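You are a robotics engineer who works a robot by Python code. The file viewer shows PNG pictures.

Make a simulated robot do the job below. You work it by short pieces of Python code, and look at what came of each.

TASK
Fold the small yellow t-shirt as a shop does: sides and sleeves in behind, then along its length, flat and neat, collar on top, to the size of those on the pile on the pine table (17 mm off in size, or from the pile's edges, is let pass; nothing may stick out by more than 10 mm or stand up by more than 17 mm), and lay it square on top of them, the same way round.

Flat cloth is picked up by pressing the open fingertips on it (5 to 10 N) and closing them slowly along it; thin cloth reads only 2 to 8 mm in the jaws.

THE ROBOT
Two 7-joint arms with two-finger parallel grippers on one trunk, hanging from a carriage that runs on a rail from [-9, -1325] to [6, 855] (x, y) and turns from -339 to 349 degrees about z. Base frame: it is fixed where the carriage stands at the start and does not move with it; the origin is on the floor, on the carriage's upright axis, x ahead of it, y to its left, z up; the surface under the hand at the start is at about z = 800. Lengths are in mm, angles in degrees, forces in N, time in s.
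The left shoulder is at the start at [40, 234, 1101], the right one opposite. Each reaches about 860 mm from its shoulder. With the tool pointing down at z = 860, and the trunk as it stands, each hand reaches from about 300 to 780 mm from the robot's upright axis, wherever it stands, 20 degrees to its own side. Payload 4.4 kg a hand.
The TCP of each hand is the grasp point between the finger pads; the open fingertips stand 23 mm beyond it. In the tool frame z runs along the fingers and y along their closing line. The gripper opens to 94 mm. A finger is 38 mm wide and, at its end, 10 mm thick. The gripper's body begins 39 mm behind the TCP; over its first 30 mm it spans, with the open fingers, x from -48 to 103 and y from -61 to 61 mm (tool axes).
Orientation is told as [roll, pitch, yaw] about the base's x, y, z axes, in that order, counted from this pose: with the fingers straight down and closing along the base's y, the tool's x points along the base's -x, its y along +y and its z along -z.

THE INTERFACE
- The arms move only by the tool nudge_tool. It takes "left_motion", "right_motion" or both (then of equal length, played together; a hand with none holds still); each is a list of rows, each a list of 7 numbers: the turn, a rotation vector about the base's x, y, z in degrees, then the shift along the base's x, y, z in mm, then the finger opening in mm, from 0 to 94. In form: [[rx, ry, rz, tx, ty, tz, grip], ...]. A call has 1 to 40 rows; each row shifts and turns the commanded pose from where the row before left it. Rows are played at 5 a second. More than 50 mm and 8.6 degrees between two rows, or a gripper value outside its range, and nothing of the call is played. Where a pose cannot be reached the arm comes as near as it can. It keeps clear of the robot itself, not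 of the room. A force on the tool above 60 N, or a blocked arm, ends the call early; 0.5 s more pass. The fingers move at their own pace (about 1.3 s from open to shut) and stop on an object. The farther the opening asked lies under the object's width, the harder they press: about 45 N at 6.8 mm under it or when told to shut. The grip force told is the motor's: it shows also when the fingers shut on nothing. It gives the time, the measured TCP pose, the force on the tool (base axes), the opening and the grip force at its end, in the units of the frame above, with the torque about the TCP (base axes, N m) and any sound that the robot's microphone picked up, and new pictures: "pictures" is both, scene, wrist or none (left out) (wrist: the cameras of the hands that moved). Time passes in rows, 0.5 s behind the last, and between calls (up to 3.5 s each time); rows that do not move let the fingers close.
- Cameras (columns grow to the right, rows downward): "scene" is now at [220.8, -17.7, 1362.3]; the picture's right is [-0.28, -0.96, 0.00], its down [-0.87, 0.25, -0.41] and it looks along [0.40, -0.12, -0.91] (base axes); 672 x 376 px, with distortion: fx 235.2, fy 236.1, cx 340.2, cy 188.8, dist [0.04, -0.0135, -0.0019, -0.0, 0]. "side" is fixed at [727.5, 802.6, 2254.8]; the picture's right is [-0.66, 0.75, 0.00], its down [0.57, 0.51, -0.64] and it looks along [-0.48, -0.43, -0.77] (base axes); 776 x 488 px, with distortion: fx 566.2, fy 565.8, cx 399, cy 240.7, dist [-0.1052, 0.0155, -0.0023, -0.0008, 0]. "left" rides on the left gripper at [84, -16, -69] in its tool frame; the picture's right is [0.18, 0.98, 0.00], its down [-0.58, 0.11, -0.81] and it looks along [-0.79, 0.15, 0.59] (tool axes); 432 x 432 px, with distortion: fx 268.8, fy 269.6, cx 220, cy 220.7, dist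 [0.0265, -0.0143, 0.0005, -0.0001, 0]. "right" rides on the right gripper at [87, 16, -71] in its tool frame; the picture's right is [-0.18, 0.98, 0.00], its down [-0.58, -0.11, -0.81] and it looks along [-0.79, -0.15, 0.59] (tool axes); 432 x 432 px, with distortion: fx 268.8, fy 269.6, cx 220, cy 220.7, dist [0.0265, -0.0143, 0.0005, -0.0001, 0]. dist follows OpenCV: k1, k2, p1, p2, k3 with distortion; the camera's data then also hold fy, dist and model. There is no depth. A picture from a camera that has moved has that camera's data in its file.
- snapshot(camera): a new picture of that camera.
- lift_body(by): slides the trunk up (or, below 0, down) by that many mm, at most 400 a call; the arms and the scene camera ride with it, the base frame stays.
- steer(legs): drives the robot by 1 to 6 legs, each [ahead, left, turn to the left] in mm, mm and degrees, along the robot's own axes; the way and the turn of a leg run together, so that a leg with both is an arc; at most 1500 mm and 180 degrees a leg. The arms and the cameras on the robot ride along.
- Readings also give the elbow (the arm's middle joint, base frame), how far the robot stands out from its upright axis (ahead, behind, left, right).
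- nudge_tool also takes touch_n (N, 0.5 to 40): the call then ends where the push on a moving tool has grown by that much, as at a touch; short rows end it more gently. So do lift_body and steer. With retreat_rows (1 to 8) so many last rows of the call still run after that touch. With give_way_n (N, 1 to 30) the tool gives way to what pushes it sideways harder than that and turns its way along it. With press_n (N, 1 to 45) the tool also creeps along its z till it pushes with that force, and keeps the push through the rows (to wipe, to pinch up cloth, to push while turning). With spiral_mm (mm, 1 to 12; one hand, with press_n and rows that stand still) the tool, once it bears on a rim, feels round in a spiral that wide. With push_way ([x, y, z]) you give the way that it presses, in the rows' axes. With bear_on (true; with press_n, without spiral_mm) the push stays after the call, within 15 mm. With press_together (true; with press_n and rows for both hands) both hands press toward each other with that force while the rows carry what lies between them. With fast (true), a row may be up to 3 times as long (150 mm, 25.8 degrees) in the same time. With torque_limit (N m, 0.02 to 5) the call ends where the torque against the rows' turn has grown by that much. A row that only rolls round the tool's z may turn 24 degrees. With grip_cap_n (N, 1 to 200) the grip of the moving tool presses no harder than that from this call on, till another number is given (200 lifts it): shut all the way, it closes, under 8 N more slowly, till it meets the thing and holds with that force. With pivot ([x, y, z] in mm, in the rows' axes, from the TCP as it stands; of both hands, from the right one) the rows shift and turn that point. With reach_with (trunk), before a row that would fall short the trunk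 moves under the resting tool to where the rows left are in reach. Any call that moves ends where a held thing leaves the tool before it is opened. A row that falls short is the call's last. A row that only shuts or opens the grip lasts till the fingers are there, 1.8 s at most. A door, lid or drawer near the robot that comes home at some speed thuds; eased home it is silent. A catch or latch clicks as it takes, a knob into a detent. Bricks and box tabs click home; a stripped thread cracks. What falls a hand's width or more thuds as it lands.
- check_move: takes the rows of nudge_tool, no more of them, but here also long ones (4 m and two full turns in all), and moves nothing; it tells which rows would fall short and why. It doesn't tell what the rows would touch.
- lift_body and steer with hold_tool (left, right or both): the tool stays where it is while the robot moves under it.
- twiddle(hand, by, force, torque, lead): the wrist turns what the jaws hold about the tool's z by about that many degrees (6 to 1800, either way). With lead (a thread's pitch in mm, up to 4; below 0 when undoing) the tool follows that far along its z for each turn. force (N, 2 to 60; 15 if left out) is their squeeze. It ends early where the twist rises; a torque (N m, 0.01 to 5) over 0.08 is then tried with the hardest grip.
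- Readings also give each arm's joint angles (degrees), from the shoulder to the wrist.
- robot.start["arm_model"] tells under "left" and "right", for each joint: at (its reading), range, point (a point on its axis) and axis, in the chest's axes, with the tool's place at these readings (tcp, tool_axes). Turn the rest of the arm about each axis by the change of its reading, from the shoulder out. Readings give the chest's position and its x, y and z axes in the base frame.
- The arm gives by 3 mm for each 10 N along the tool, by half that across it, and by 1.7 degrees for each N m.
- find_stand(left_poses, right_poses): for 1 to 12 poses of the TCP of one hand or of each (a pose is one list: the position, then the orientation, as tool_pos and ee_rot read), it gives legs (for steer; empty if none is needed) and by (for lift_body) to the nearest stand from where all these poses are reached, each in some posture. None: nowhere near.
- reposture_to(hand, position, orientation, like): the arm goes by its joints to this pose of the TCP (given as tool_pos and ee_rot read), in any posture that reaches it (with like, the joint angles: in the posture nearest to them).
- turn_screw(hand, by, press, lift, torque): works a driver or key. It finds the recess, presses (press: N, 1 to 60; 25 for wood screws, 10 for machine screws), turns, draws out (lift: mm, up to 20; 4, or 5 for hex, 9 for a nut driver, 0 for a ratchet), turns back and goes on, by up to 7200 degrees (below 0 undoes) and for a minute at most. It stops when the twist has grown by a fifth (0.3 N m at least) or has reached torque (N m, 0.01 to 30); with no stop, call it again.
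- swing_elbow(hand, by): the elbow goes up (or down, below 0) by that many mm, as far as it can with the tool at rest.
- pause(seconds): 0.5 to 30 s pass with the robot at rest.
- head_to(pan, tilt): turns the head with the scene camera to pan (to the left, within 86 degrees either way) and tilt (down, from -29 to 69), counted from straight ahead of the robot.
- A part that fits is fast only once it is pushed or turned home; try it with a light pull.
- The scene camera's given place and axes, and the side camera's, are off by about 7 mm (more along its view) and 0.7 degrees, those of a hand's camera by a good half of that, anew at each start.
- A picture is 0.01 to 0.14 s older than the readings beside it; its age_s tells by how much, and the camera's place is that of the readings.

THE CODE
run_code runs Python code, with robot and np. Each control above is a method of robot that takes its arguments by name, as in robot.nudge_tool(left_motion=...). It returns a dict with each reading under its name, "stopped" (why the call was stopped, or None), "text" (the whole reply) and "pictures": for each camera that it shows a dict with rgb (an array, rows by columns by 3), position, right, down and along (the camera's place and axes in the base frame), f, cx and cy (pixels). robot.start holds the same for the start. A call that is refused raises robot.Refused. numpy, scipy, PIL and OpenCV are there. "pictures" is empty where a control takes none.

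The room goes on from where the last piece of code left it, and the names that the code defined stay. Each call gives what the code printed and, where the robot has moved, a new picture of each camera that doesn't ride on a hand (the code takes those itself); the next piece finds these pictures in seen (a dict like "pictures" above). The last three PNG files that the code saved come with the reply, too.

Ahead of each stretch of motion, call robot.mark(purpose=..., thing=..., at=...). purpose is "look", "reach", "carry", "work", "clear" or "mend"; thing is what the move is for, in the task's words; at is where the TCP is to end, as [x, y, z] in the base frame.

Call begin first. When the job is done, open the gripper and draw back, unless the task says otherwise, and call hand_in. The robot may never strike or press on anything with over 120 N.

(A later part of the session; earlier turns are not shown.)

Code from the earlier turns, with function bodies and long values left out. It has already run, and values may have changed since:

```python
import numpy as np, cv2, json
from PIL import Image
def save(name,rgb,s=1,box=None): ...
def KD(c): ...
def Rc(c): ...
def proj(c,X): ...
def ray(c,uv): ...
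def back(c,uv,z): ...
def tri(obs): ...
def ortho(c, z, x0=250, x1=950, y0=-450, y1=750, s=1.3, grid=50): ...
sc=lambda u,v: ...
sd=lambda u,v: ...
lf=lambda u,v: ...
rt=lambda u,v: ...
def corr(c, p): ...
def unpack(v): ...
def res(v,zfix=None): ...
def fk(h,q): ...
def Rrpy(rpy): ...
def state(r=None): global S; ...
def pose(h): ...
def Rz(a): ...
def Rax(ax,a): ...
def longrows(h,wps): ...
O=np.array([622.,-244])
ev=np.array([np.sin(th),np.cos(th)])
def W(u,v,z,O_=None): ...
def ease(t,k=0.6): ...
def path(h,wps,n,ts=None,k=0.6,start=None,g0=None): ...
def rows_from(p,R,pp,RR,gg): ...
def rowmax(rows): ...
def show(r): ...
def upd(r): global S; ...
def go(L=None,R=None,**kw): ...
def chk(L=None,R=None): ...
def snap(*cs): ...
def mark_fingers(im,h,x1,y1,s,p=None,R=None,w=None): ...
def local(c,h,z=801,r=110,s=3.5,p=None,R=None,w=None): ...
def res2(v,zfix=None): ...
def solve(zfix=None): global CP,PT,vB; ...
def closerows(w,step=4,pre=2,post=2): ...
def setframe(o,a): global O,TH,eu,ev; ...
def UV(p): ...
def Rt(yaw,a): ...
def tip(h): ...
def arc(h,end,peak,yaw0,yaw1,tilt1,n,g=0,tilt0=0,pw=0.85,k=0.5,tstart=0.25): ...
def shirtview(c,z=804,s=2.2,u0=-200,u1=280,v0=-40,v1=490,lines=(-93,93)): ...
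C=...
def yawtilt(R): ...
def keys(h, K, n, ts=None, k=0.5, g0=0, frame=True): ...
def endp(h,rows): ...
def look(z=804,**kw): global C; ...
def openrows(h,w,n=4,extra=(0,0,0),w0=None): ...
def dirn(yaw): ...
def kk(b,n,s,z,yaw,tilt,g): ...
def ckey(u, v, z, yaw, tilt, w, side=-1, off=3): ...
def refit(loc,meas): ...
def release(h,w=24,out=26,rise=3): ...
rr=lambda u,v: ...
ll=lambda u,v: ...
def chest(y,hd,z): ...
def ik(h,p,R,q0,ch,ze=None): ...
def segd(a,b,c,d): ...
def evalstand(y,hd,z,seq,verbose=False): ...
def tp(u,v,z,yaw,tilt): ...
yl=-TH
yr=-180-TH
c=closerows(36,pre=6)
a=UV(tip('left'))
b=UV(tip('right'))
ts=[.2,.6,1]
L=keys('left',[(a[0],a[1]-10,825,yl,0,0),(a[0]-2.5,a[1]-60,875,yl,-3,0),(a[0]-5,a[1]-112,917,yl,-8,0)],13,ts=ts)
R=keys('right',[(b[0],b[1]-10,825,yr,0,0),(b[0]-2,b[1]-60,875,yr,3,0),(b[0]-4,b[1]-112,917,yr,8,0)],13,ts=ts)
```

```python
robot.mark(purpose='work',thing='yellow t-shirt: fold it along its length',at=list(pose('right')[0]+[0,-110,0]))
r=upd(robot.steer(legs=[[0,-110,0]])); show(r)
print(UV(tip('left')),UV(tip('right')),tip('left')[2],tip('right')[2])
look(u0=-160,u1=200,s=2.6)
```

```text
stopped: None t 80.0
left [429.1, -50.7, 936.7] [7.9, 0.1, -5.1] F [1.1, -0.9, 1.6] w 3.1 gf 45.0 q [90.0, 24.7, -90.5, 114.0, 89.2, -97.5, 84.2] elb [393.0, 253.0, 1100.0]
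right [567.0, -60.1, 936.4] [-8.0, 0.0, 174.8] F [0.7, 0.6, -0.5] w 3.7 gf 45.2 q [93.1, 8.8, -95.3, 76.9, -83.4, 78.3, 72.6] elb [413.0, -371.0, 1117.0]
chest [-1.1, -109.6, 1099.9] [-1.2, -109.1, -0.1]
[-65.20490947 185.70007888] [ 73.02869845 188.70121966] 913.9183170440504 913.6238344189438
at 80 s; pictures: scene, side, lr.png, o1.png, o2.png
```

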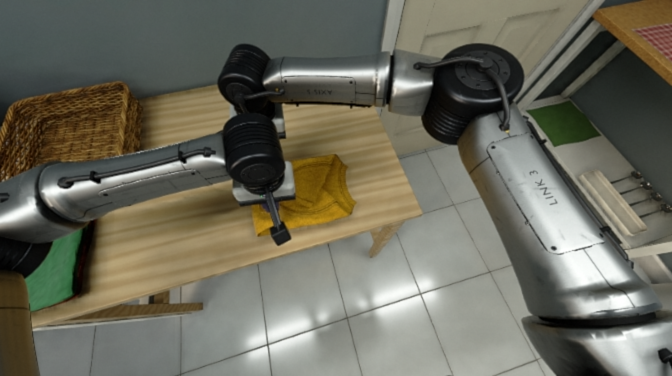

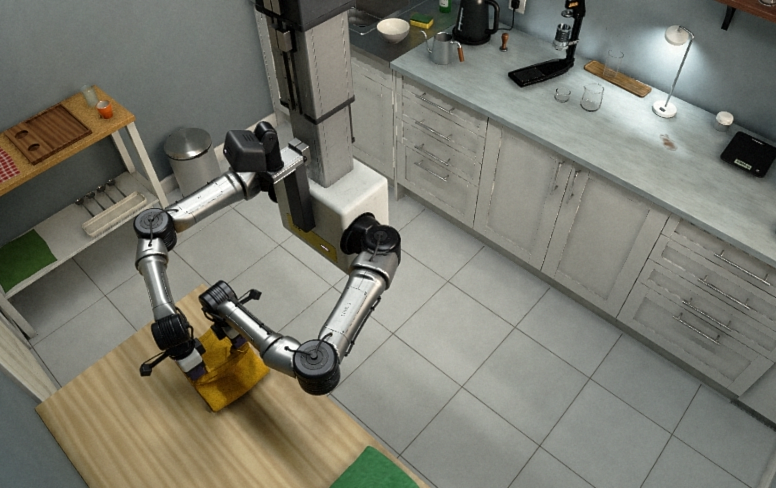

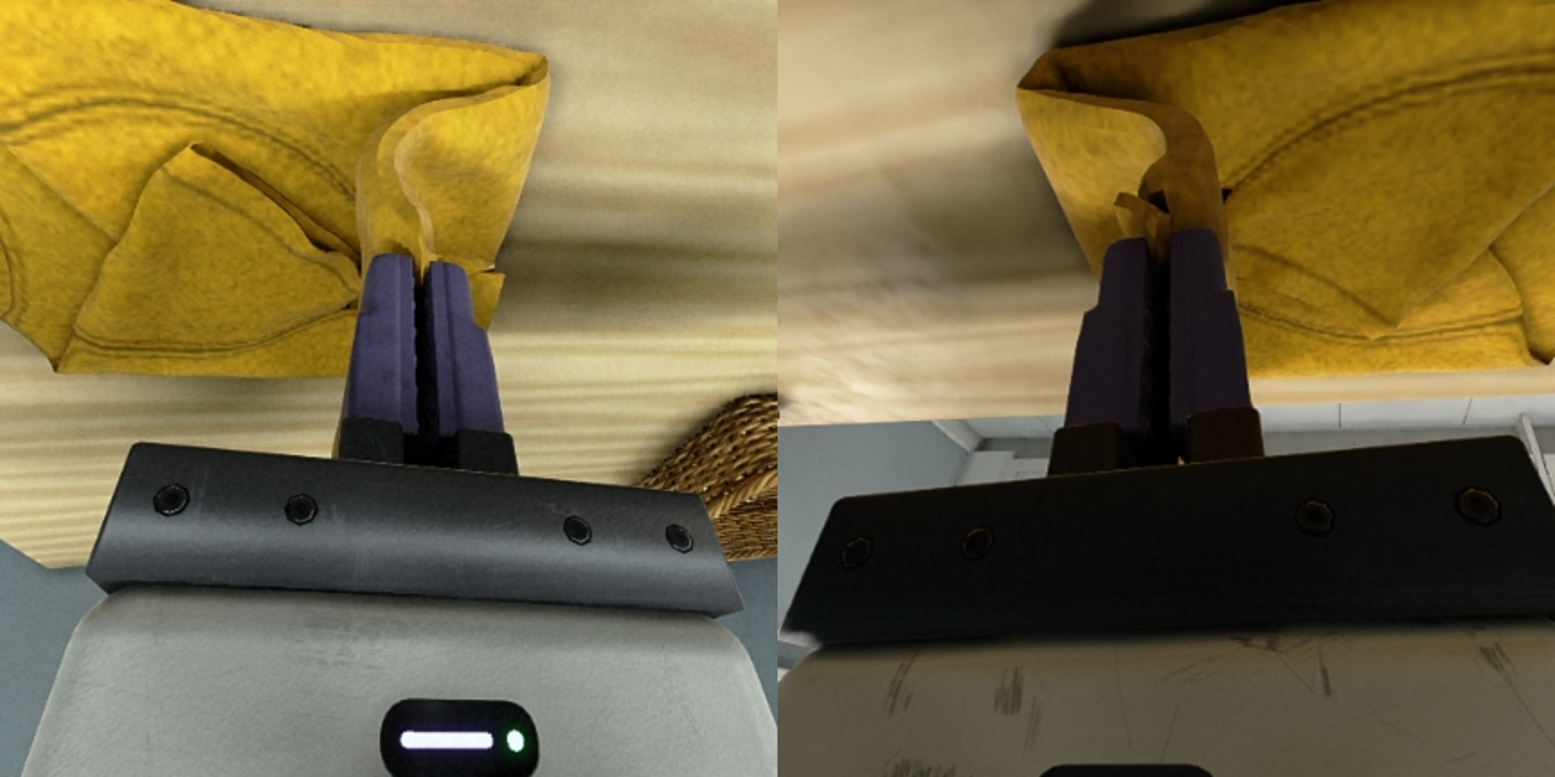

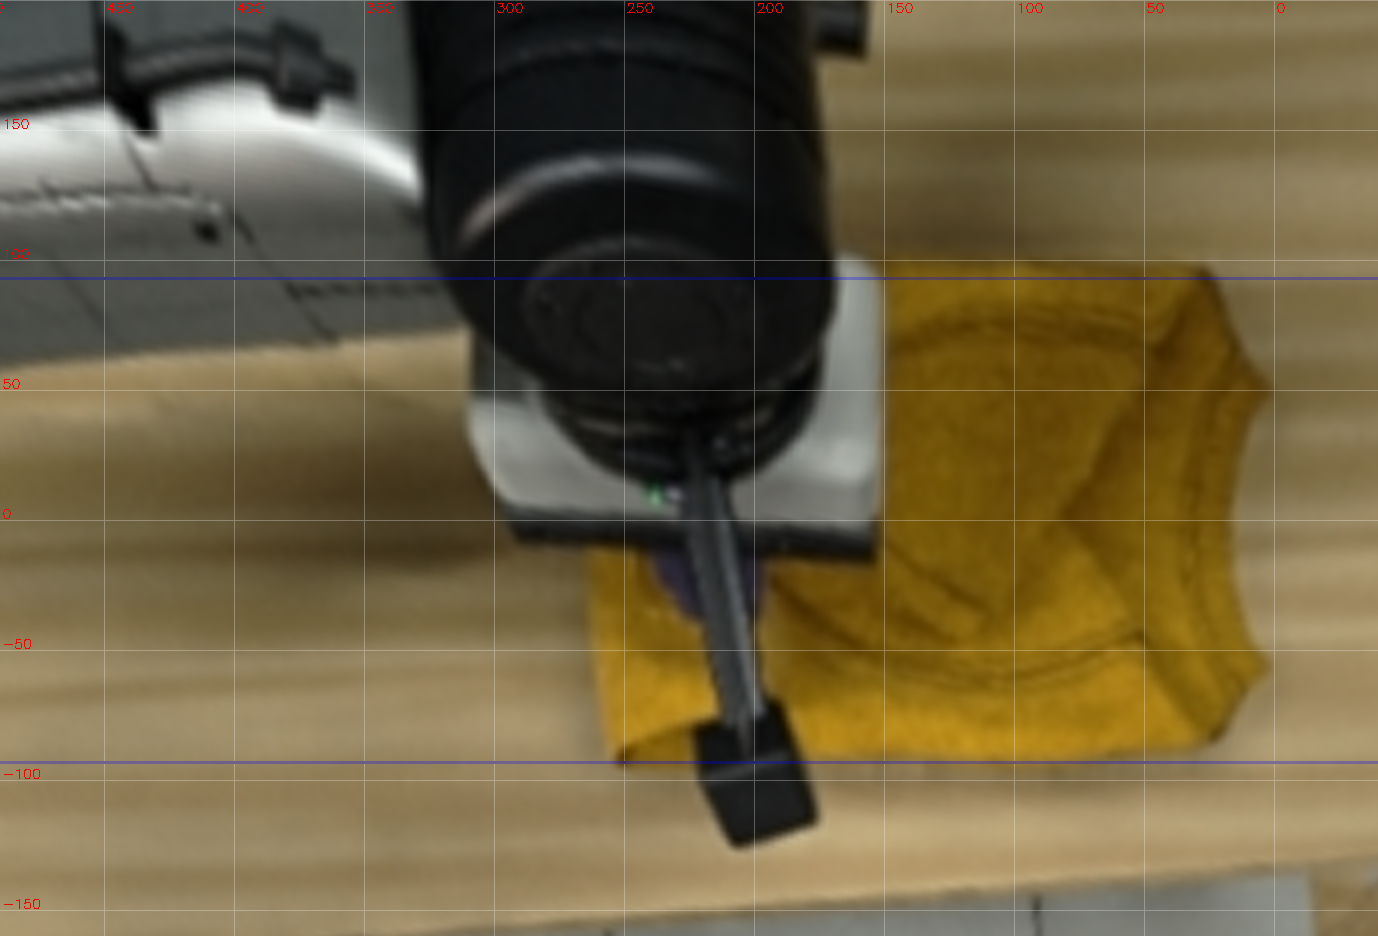

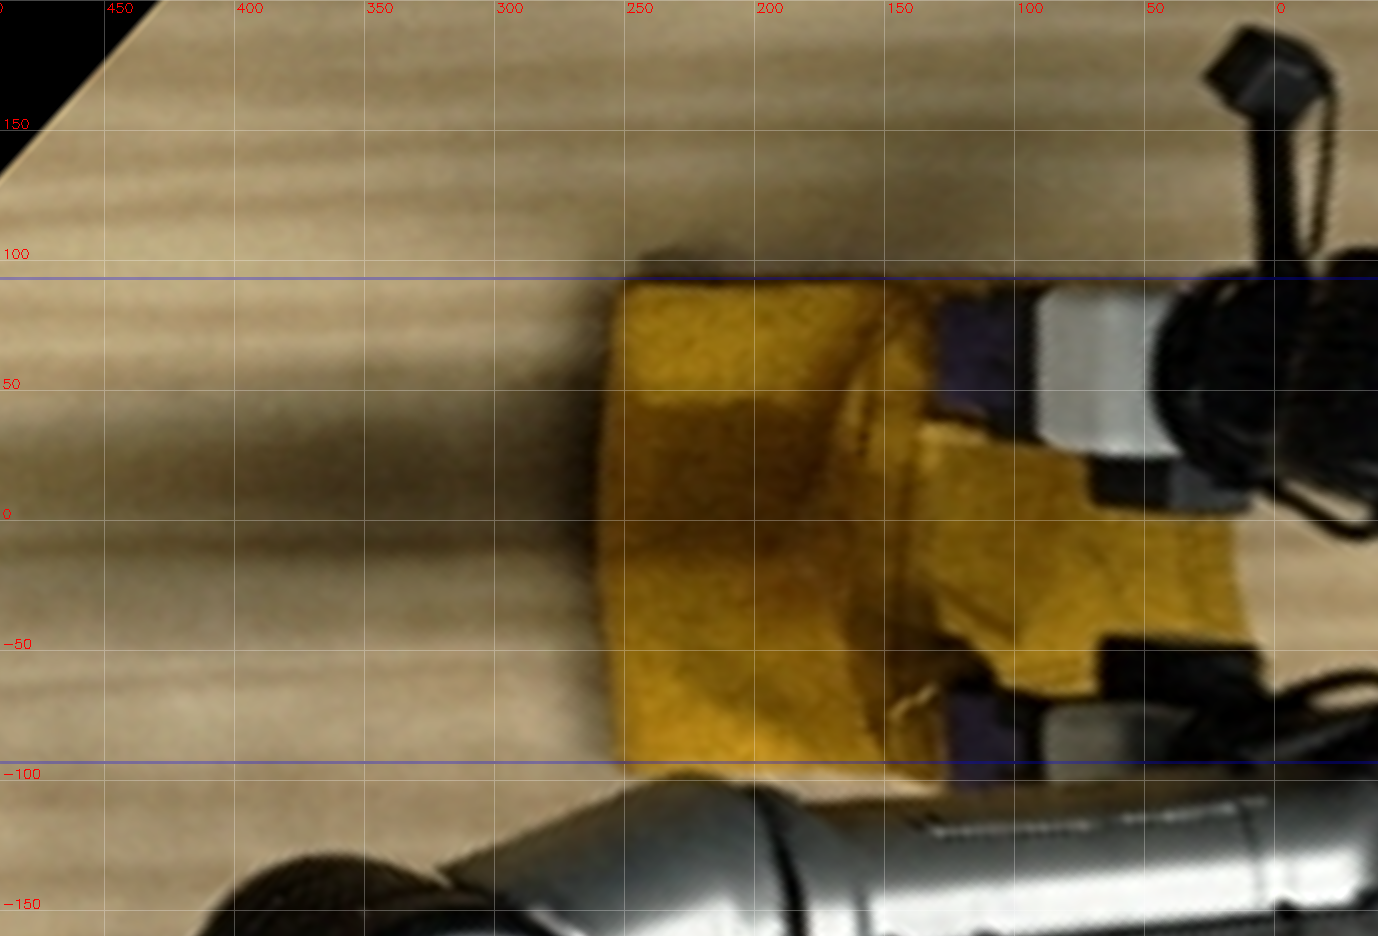

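```python
ts=[.45,.78,1]
L=keys('left',[(-66,125,872,yl,-18,0),(-67,82,840,yl,-28,0),(-67.5,57,824,yl,-33,0)],15,ts=ts)
R=keys('right',[(72,128,872,yr,18,0),(71,85,840,yr,28,0),(70.5,60,824,yr,33,0)],15,ts=ts)
if chk(L,R):
    robot.mark(purpose='work',thing='yellow t-shirt: fold it along its length',at=endp('right',R))
    r=go(L,R); look(z=808,u0=-160,u1=160,v0=-60,v1=330,s=3)
    print(UV(tip('left')),UV(tip('right')),tip('left')[2],tip('right')[2])
```

```text
L (np.float64(2.7), np.float64(15.2))
R (np.float64(2.7), np.float64(15.2))
every row is in reach
stopped: None t 83.6
left [414.9, -187.5, 843.6] [33.1, 0.2, -5.0] F [0.8, 0.5, 1.5] w 2.8 gf 44.8 q [92.2, -10.5, -112.5, 85.5, 94.3, -100.6, 89.8] elb [402.0, 27.0, 1102.0]
right [552.1, -197.2, 843.3] [-33.0, -0.3, 175.1] F [0.6, 2.5, 0.2] w 3.7 gf 44.8 q [76.4, 36.6, -89.8, 94.1, -83.5, 54.3, 56.3] elb [349.0, -543.0, 1025.0]
chest [-1.1, -109.5, 1100.2] [-1.2, -109.6, -0.1]
[-67.17652042  57.57739532] [70.28583887 60.1434399 ] 824.3325869021191 824.0108413518938
at 84 s; pictures: scene, side, lr.png, o1.png, o2.png
```

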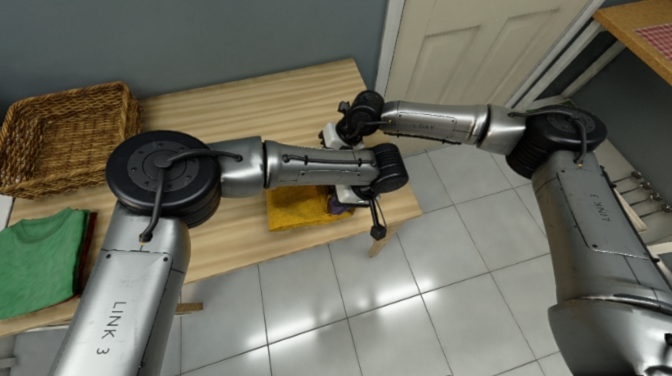

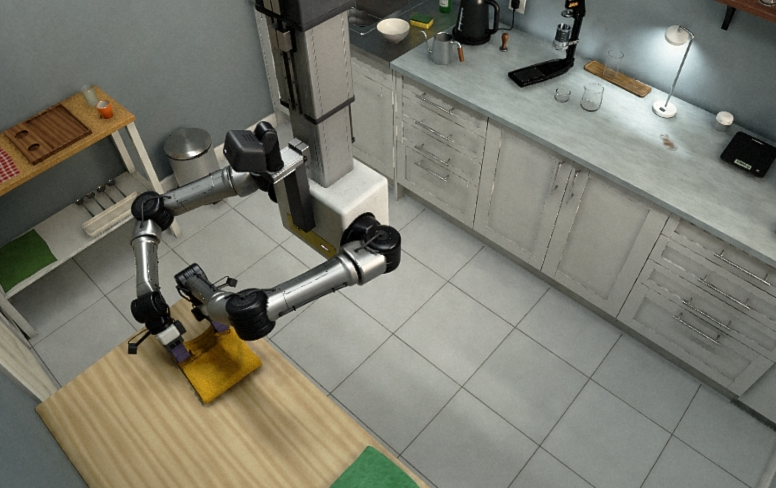

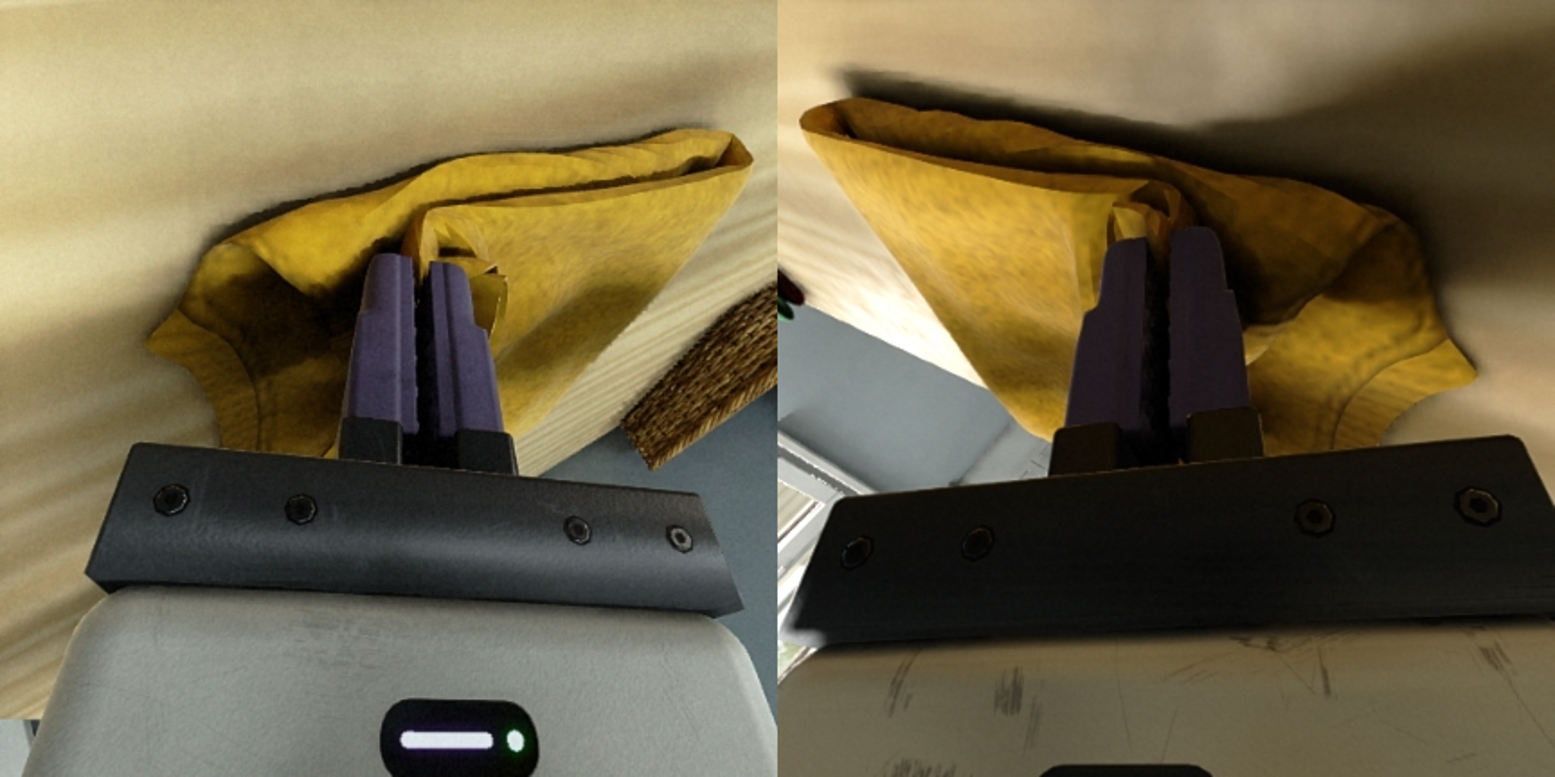

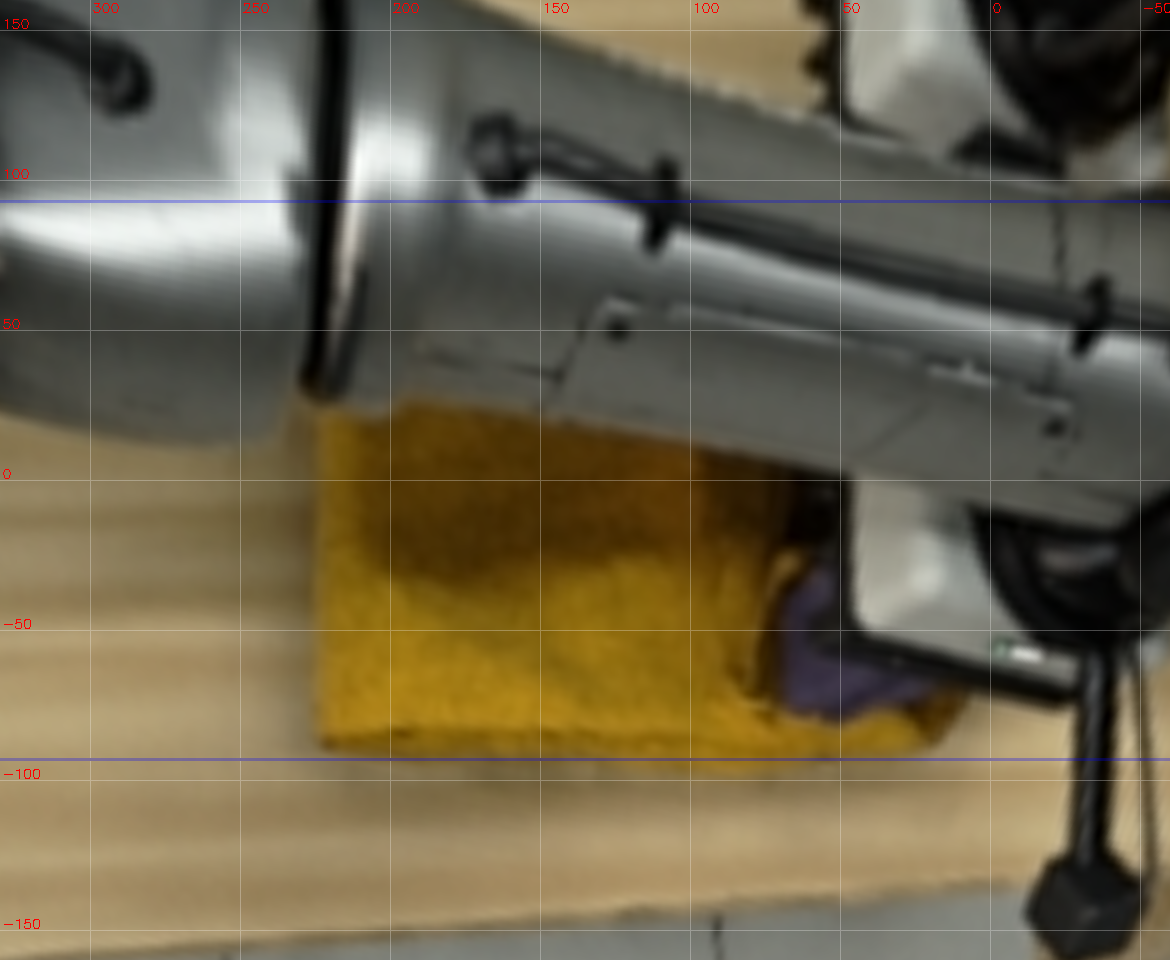

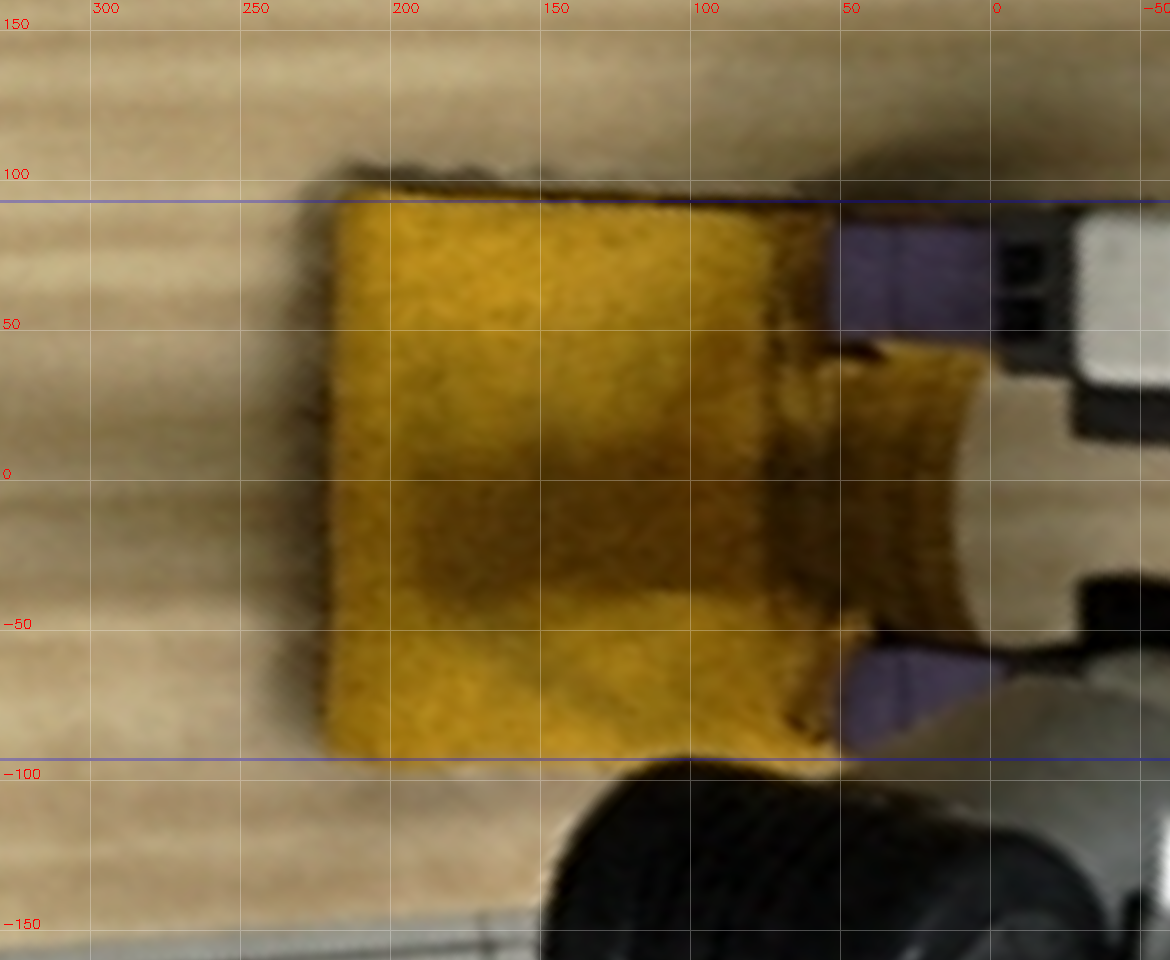

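```python
L=release('left',w=26,out=30);R=release('right',w=26,out=30)
if chk(L,R):
    robot.mark(purpose='clear',thing='yellow t-shirt: let go of the hem',at=endp('right',R))
    r=go(L,R); look(z=808,u0=-160,u1=160,v0=-60,v1=330,s=3)
```

```text
L (np.float64(0.0), np.float64(12.0))
R (np.float64(0.0), np.float64(12.0))
every row is in reach
stopped: None t 85.7
left [413.2, -194.4, 877.4] [32.9, 0.2, -5.1] F [0.7, -0.2, 1.8] w 26.0 gf 0.0 q [94.9, -10.5, -109.4, 86.2, 96.6, -103.1, 89.8] elb [401.0, 27.0, 1121.0]
right [551.3, -204.2, 878.3] [-33.1, -0.2, 175.1] F [0.8, 2.2, -2.5] w 26.4 gf 0.1 q [79.1, 38.2, -88.2, 96.2, -81.7, 57.1, 57.3] elb [346.0, -551.0, 1042.0]
chest [-1.1, -109.5, 1100.2] [-1.2, -109.6, -0.1]
at 86 s; pictures: scene, side, lr.png, o1.png, o2.png
```

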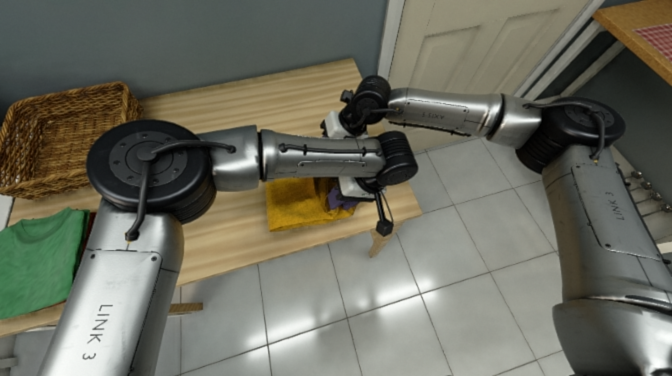

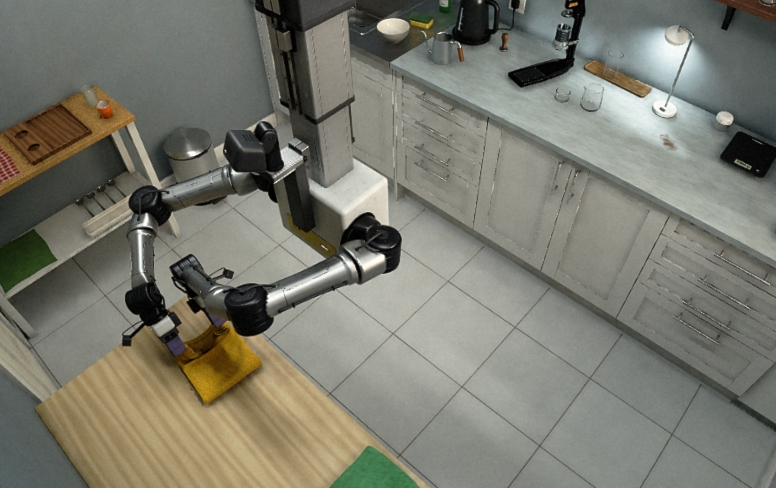

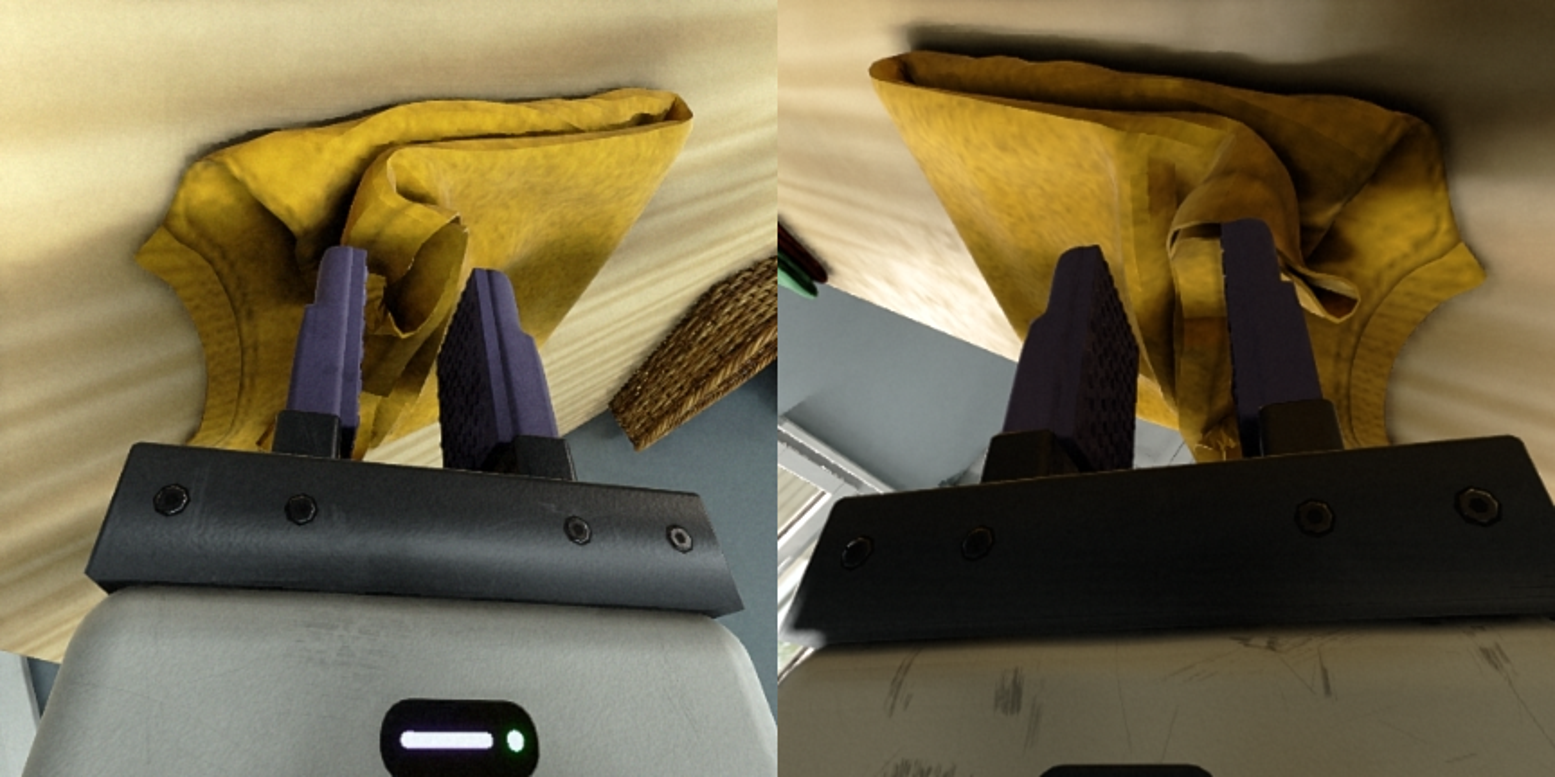

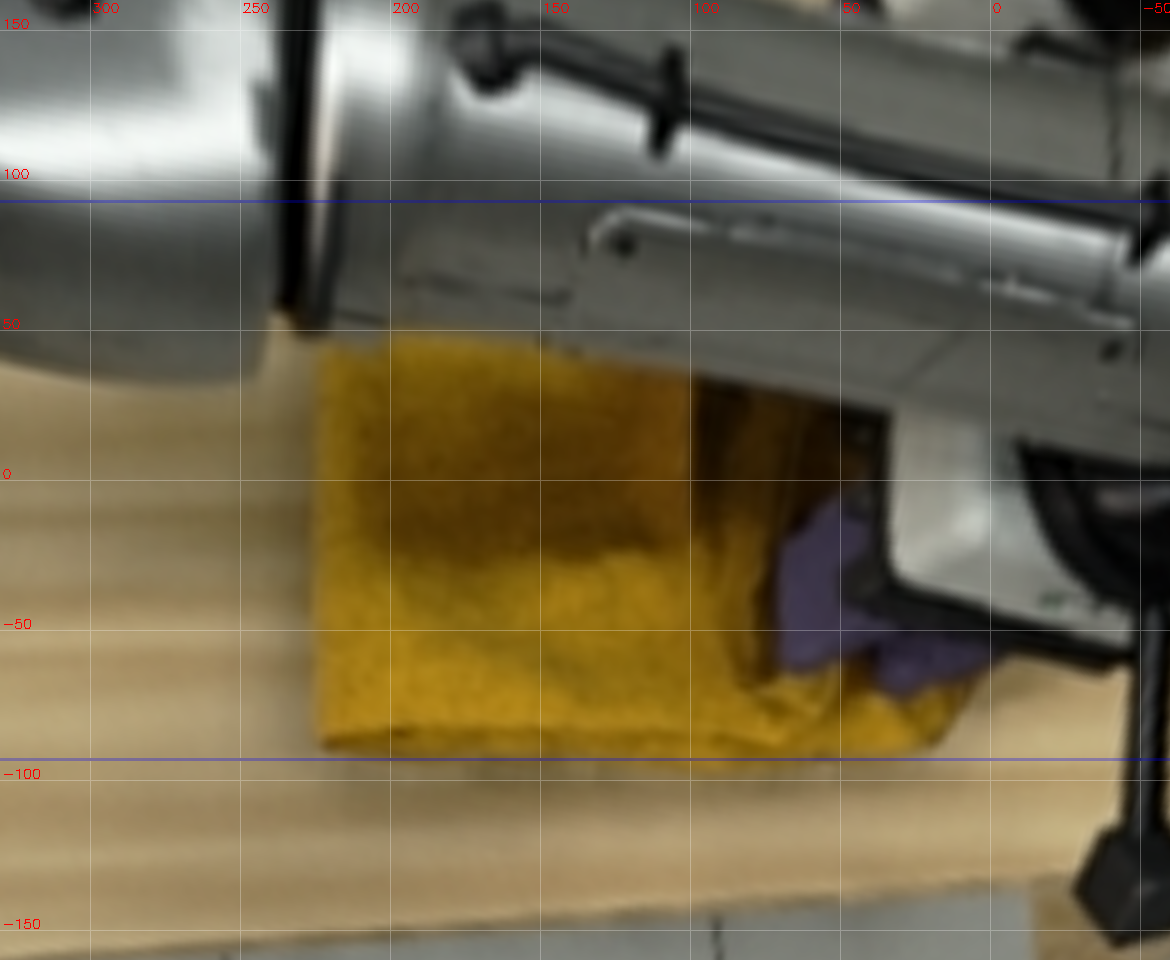

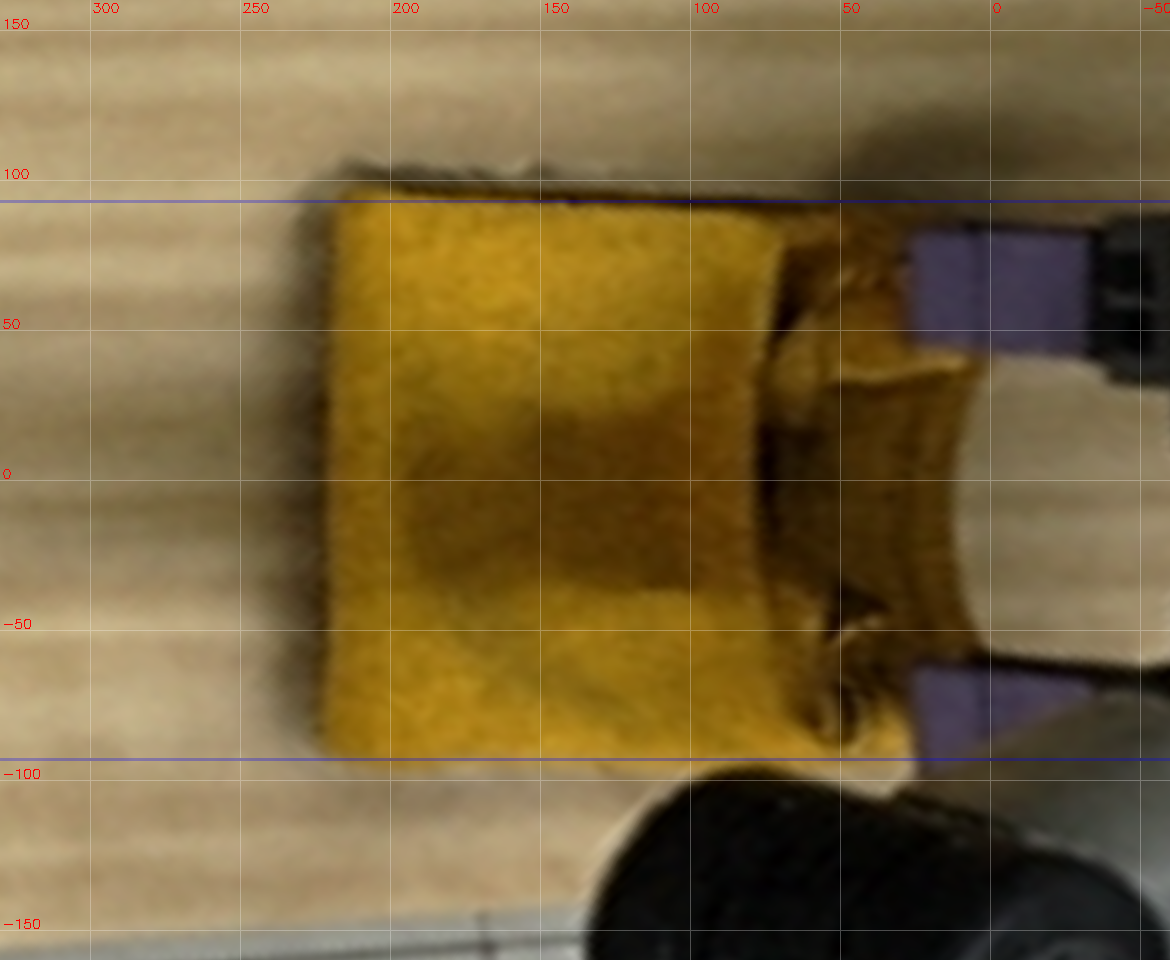

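```python
r=upd(robot.pause(seconds=3)); look(z=808,u0=-160,u1=160,v0=-60,v1=330,s=3)
```

```text
at 89 s; pictures: scene, side, lr.png, o1.png, o2.png
```

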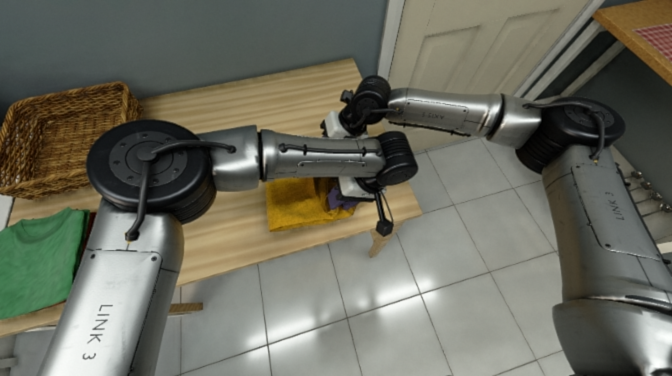

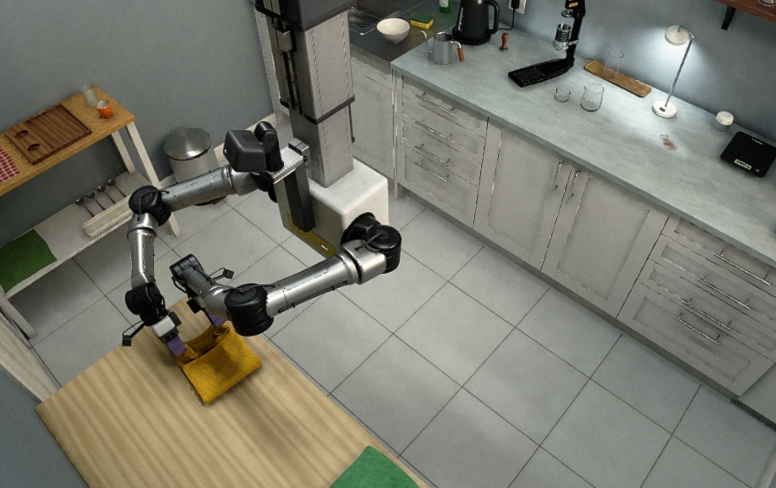

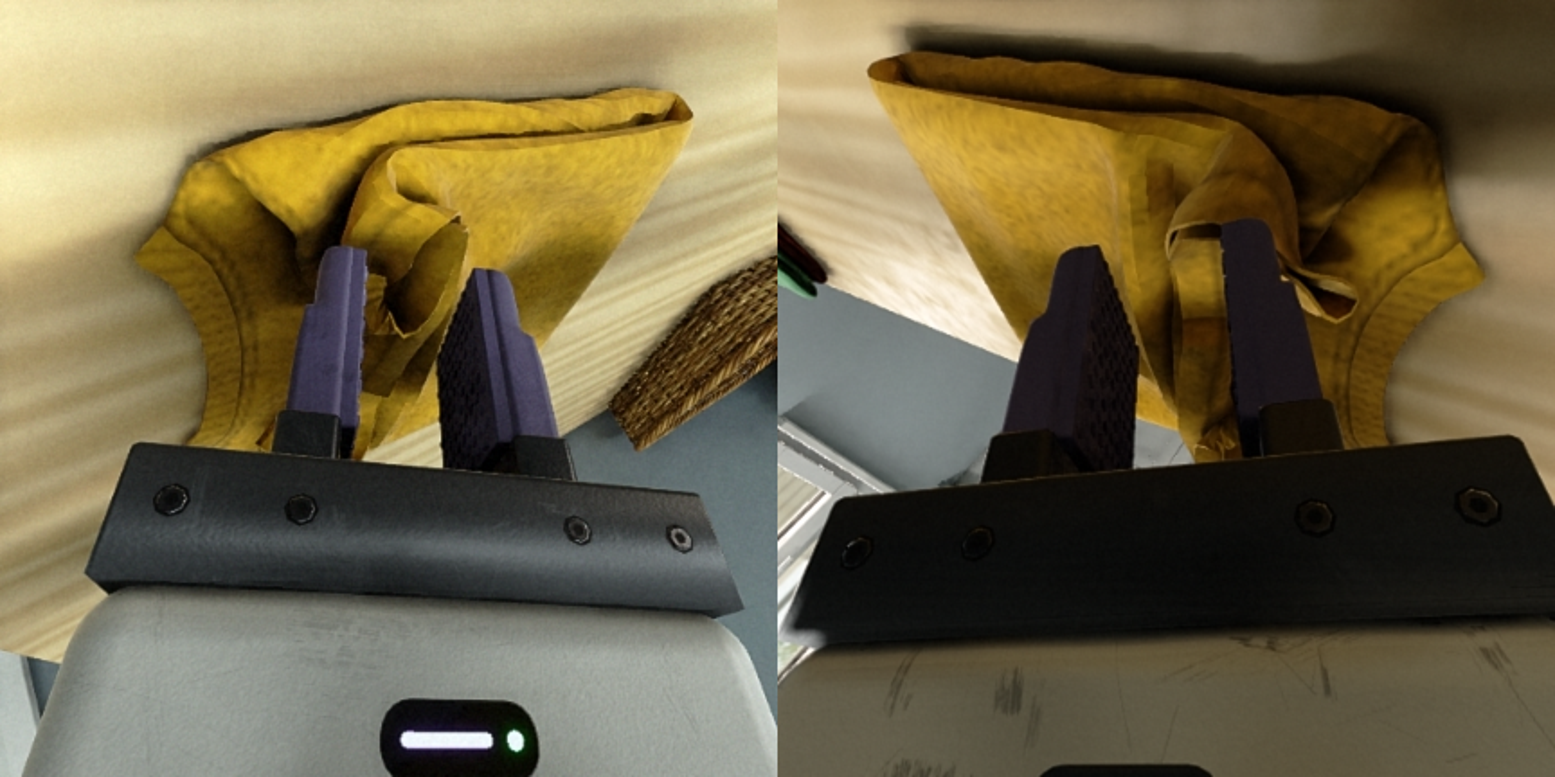

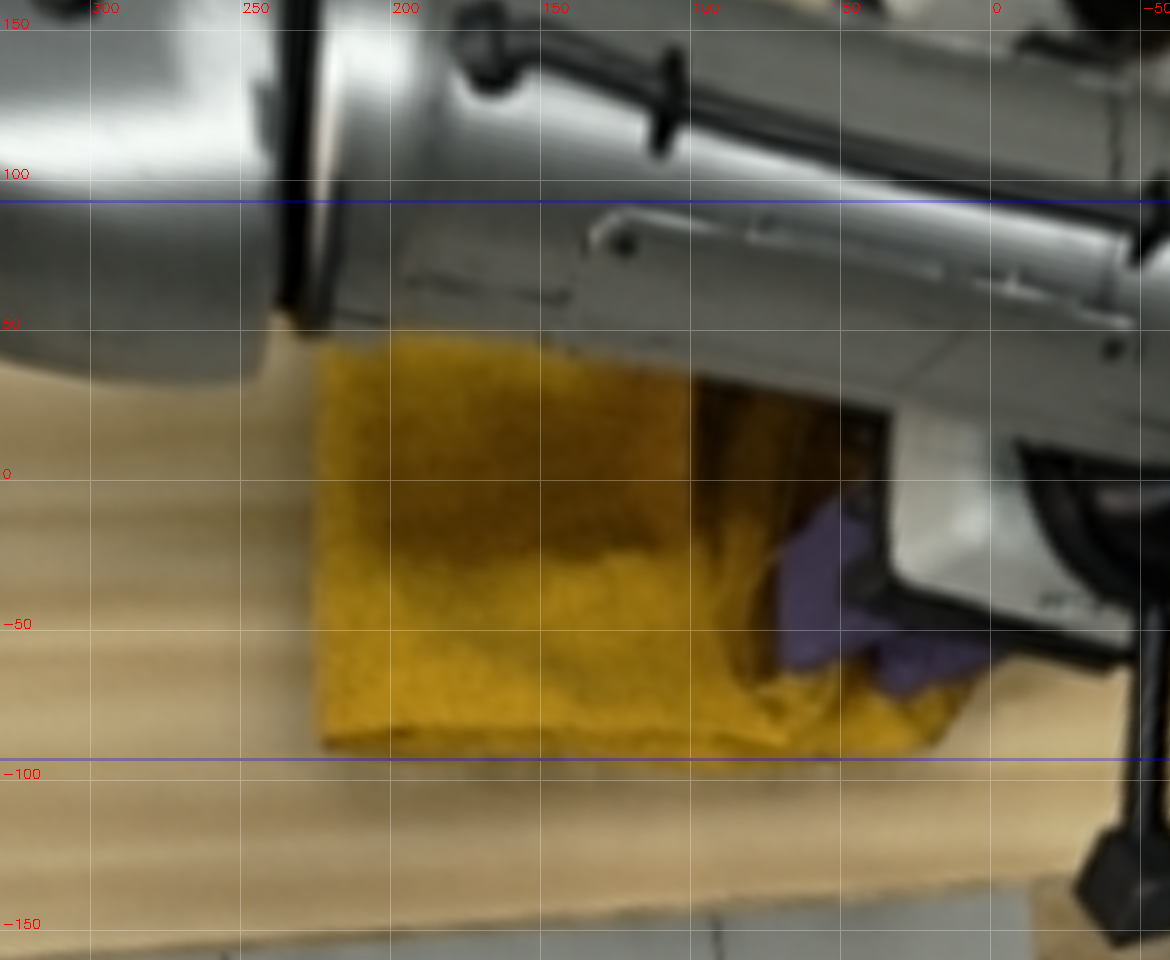

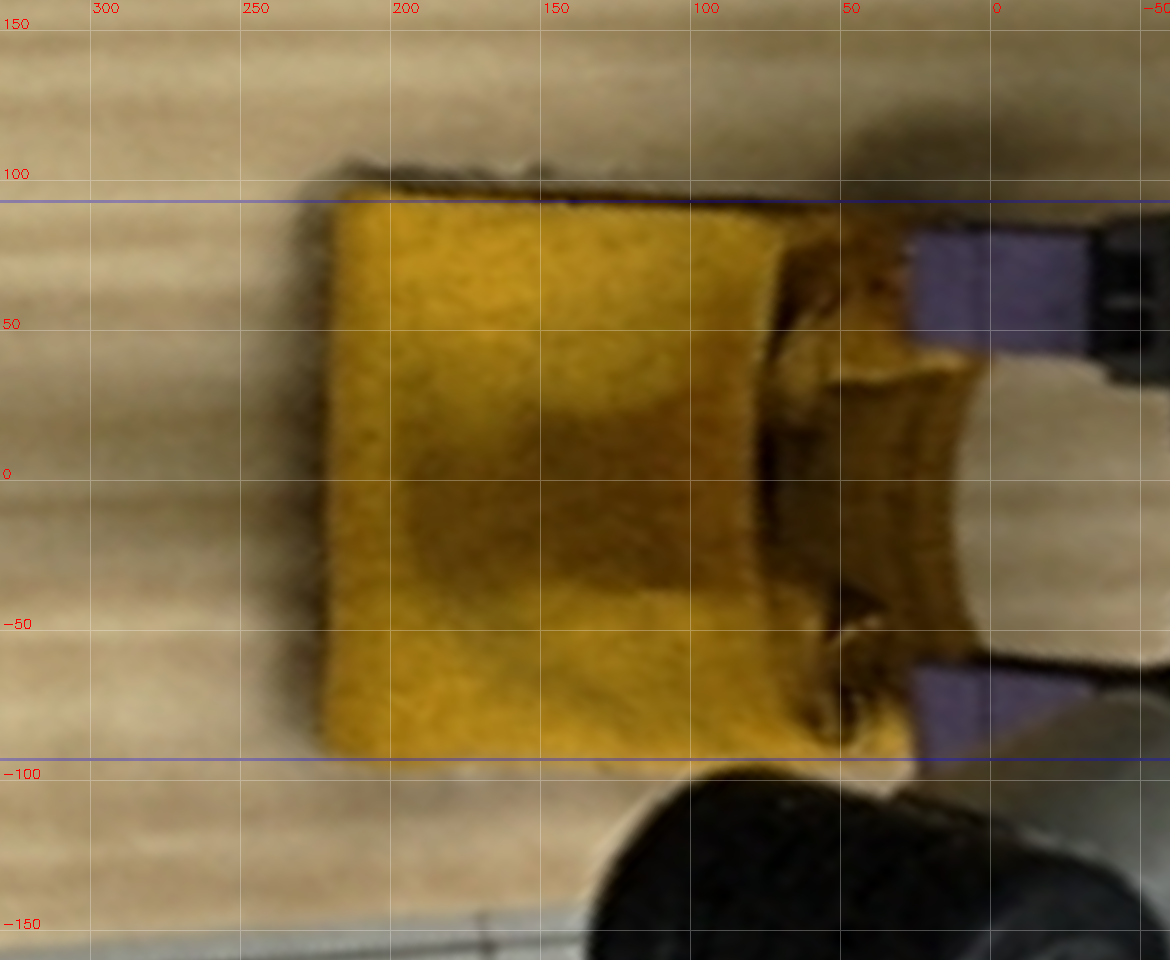

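```python
L=keys('left',[(-66,72,868,yl,-20,20),(-65,112,858,yl,-1,14),(-65,117,822,yl,4,14)],13,ts=[1,2.2,3.4],g0=26,k=0.4)
R=keys('right',[(69,74,868,yr,20,20),(68,112,858,yr,1,14),(68,117,822,yr,-4,14)],13,ts=[1,2.2,3.4],g0=26,k=0.4)
if chk(L,R):
    robot.mark(purpose='reach',thing='yellow t-shirt: turned-back hem',at=endp('right',R))
    r=go(L,R); look(z=808,u0=-160,u1=160,v0=-60,v1=330,s=3)
```

```text
L (np.float64(5.9), np.float64(15.4))
R (np.float64(5.9), np.float64(14.7))
every row is in reach
stopped: None t 92.6
left [423.6, -114.7, 845.4] [-3.8, -0.3, -5.2] F [2.2, -0.5, 0.7] w 13.9 gf 0.1 q [87.4, 18.6, -102.6, 109.5, 83.1, -74.4, 86.7] elb [403.0, 215.0, 1077.0]
right [556.2, -126.6, 845.2] [4.1, 0.1, 174.9] F [1.4, 0.3, 0.7] w 13.3 gf 0.0 q [88.4, 12.7, -103.1, 80.8, -90.8, 80.4, 73.5] elb [410.0, -397.0, 1083.0]
chest [-1.1, -109.5, 1100.3] [-1.2, -109.6, -0.1]
at 93 s; pictures: scene, side, lr.png, o1.png, o2.png
```

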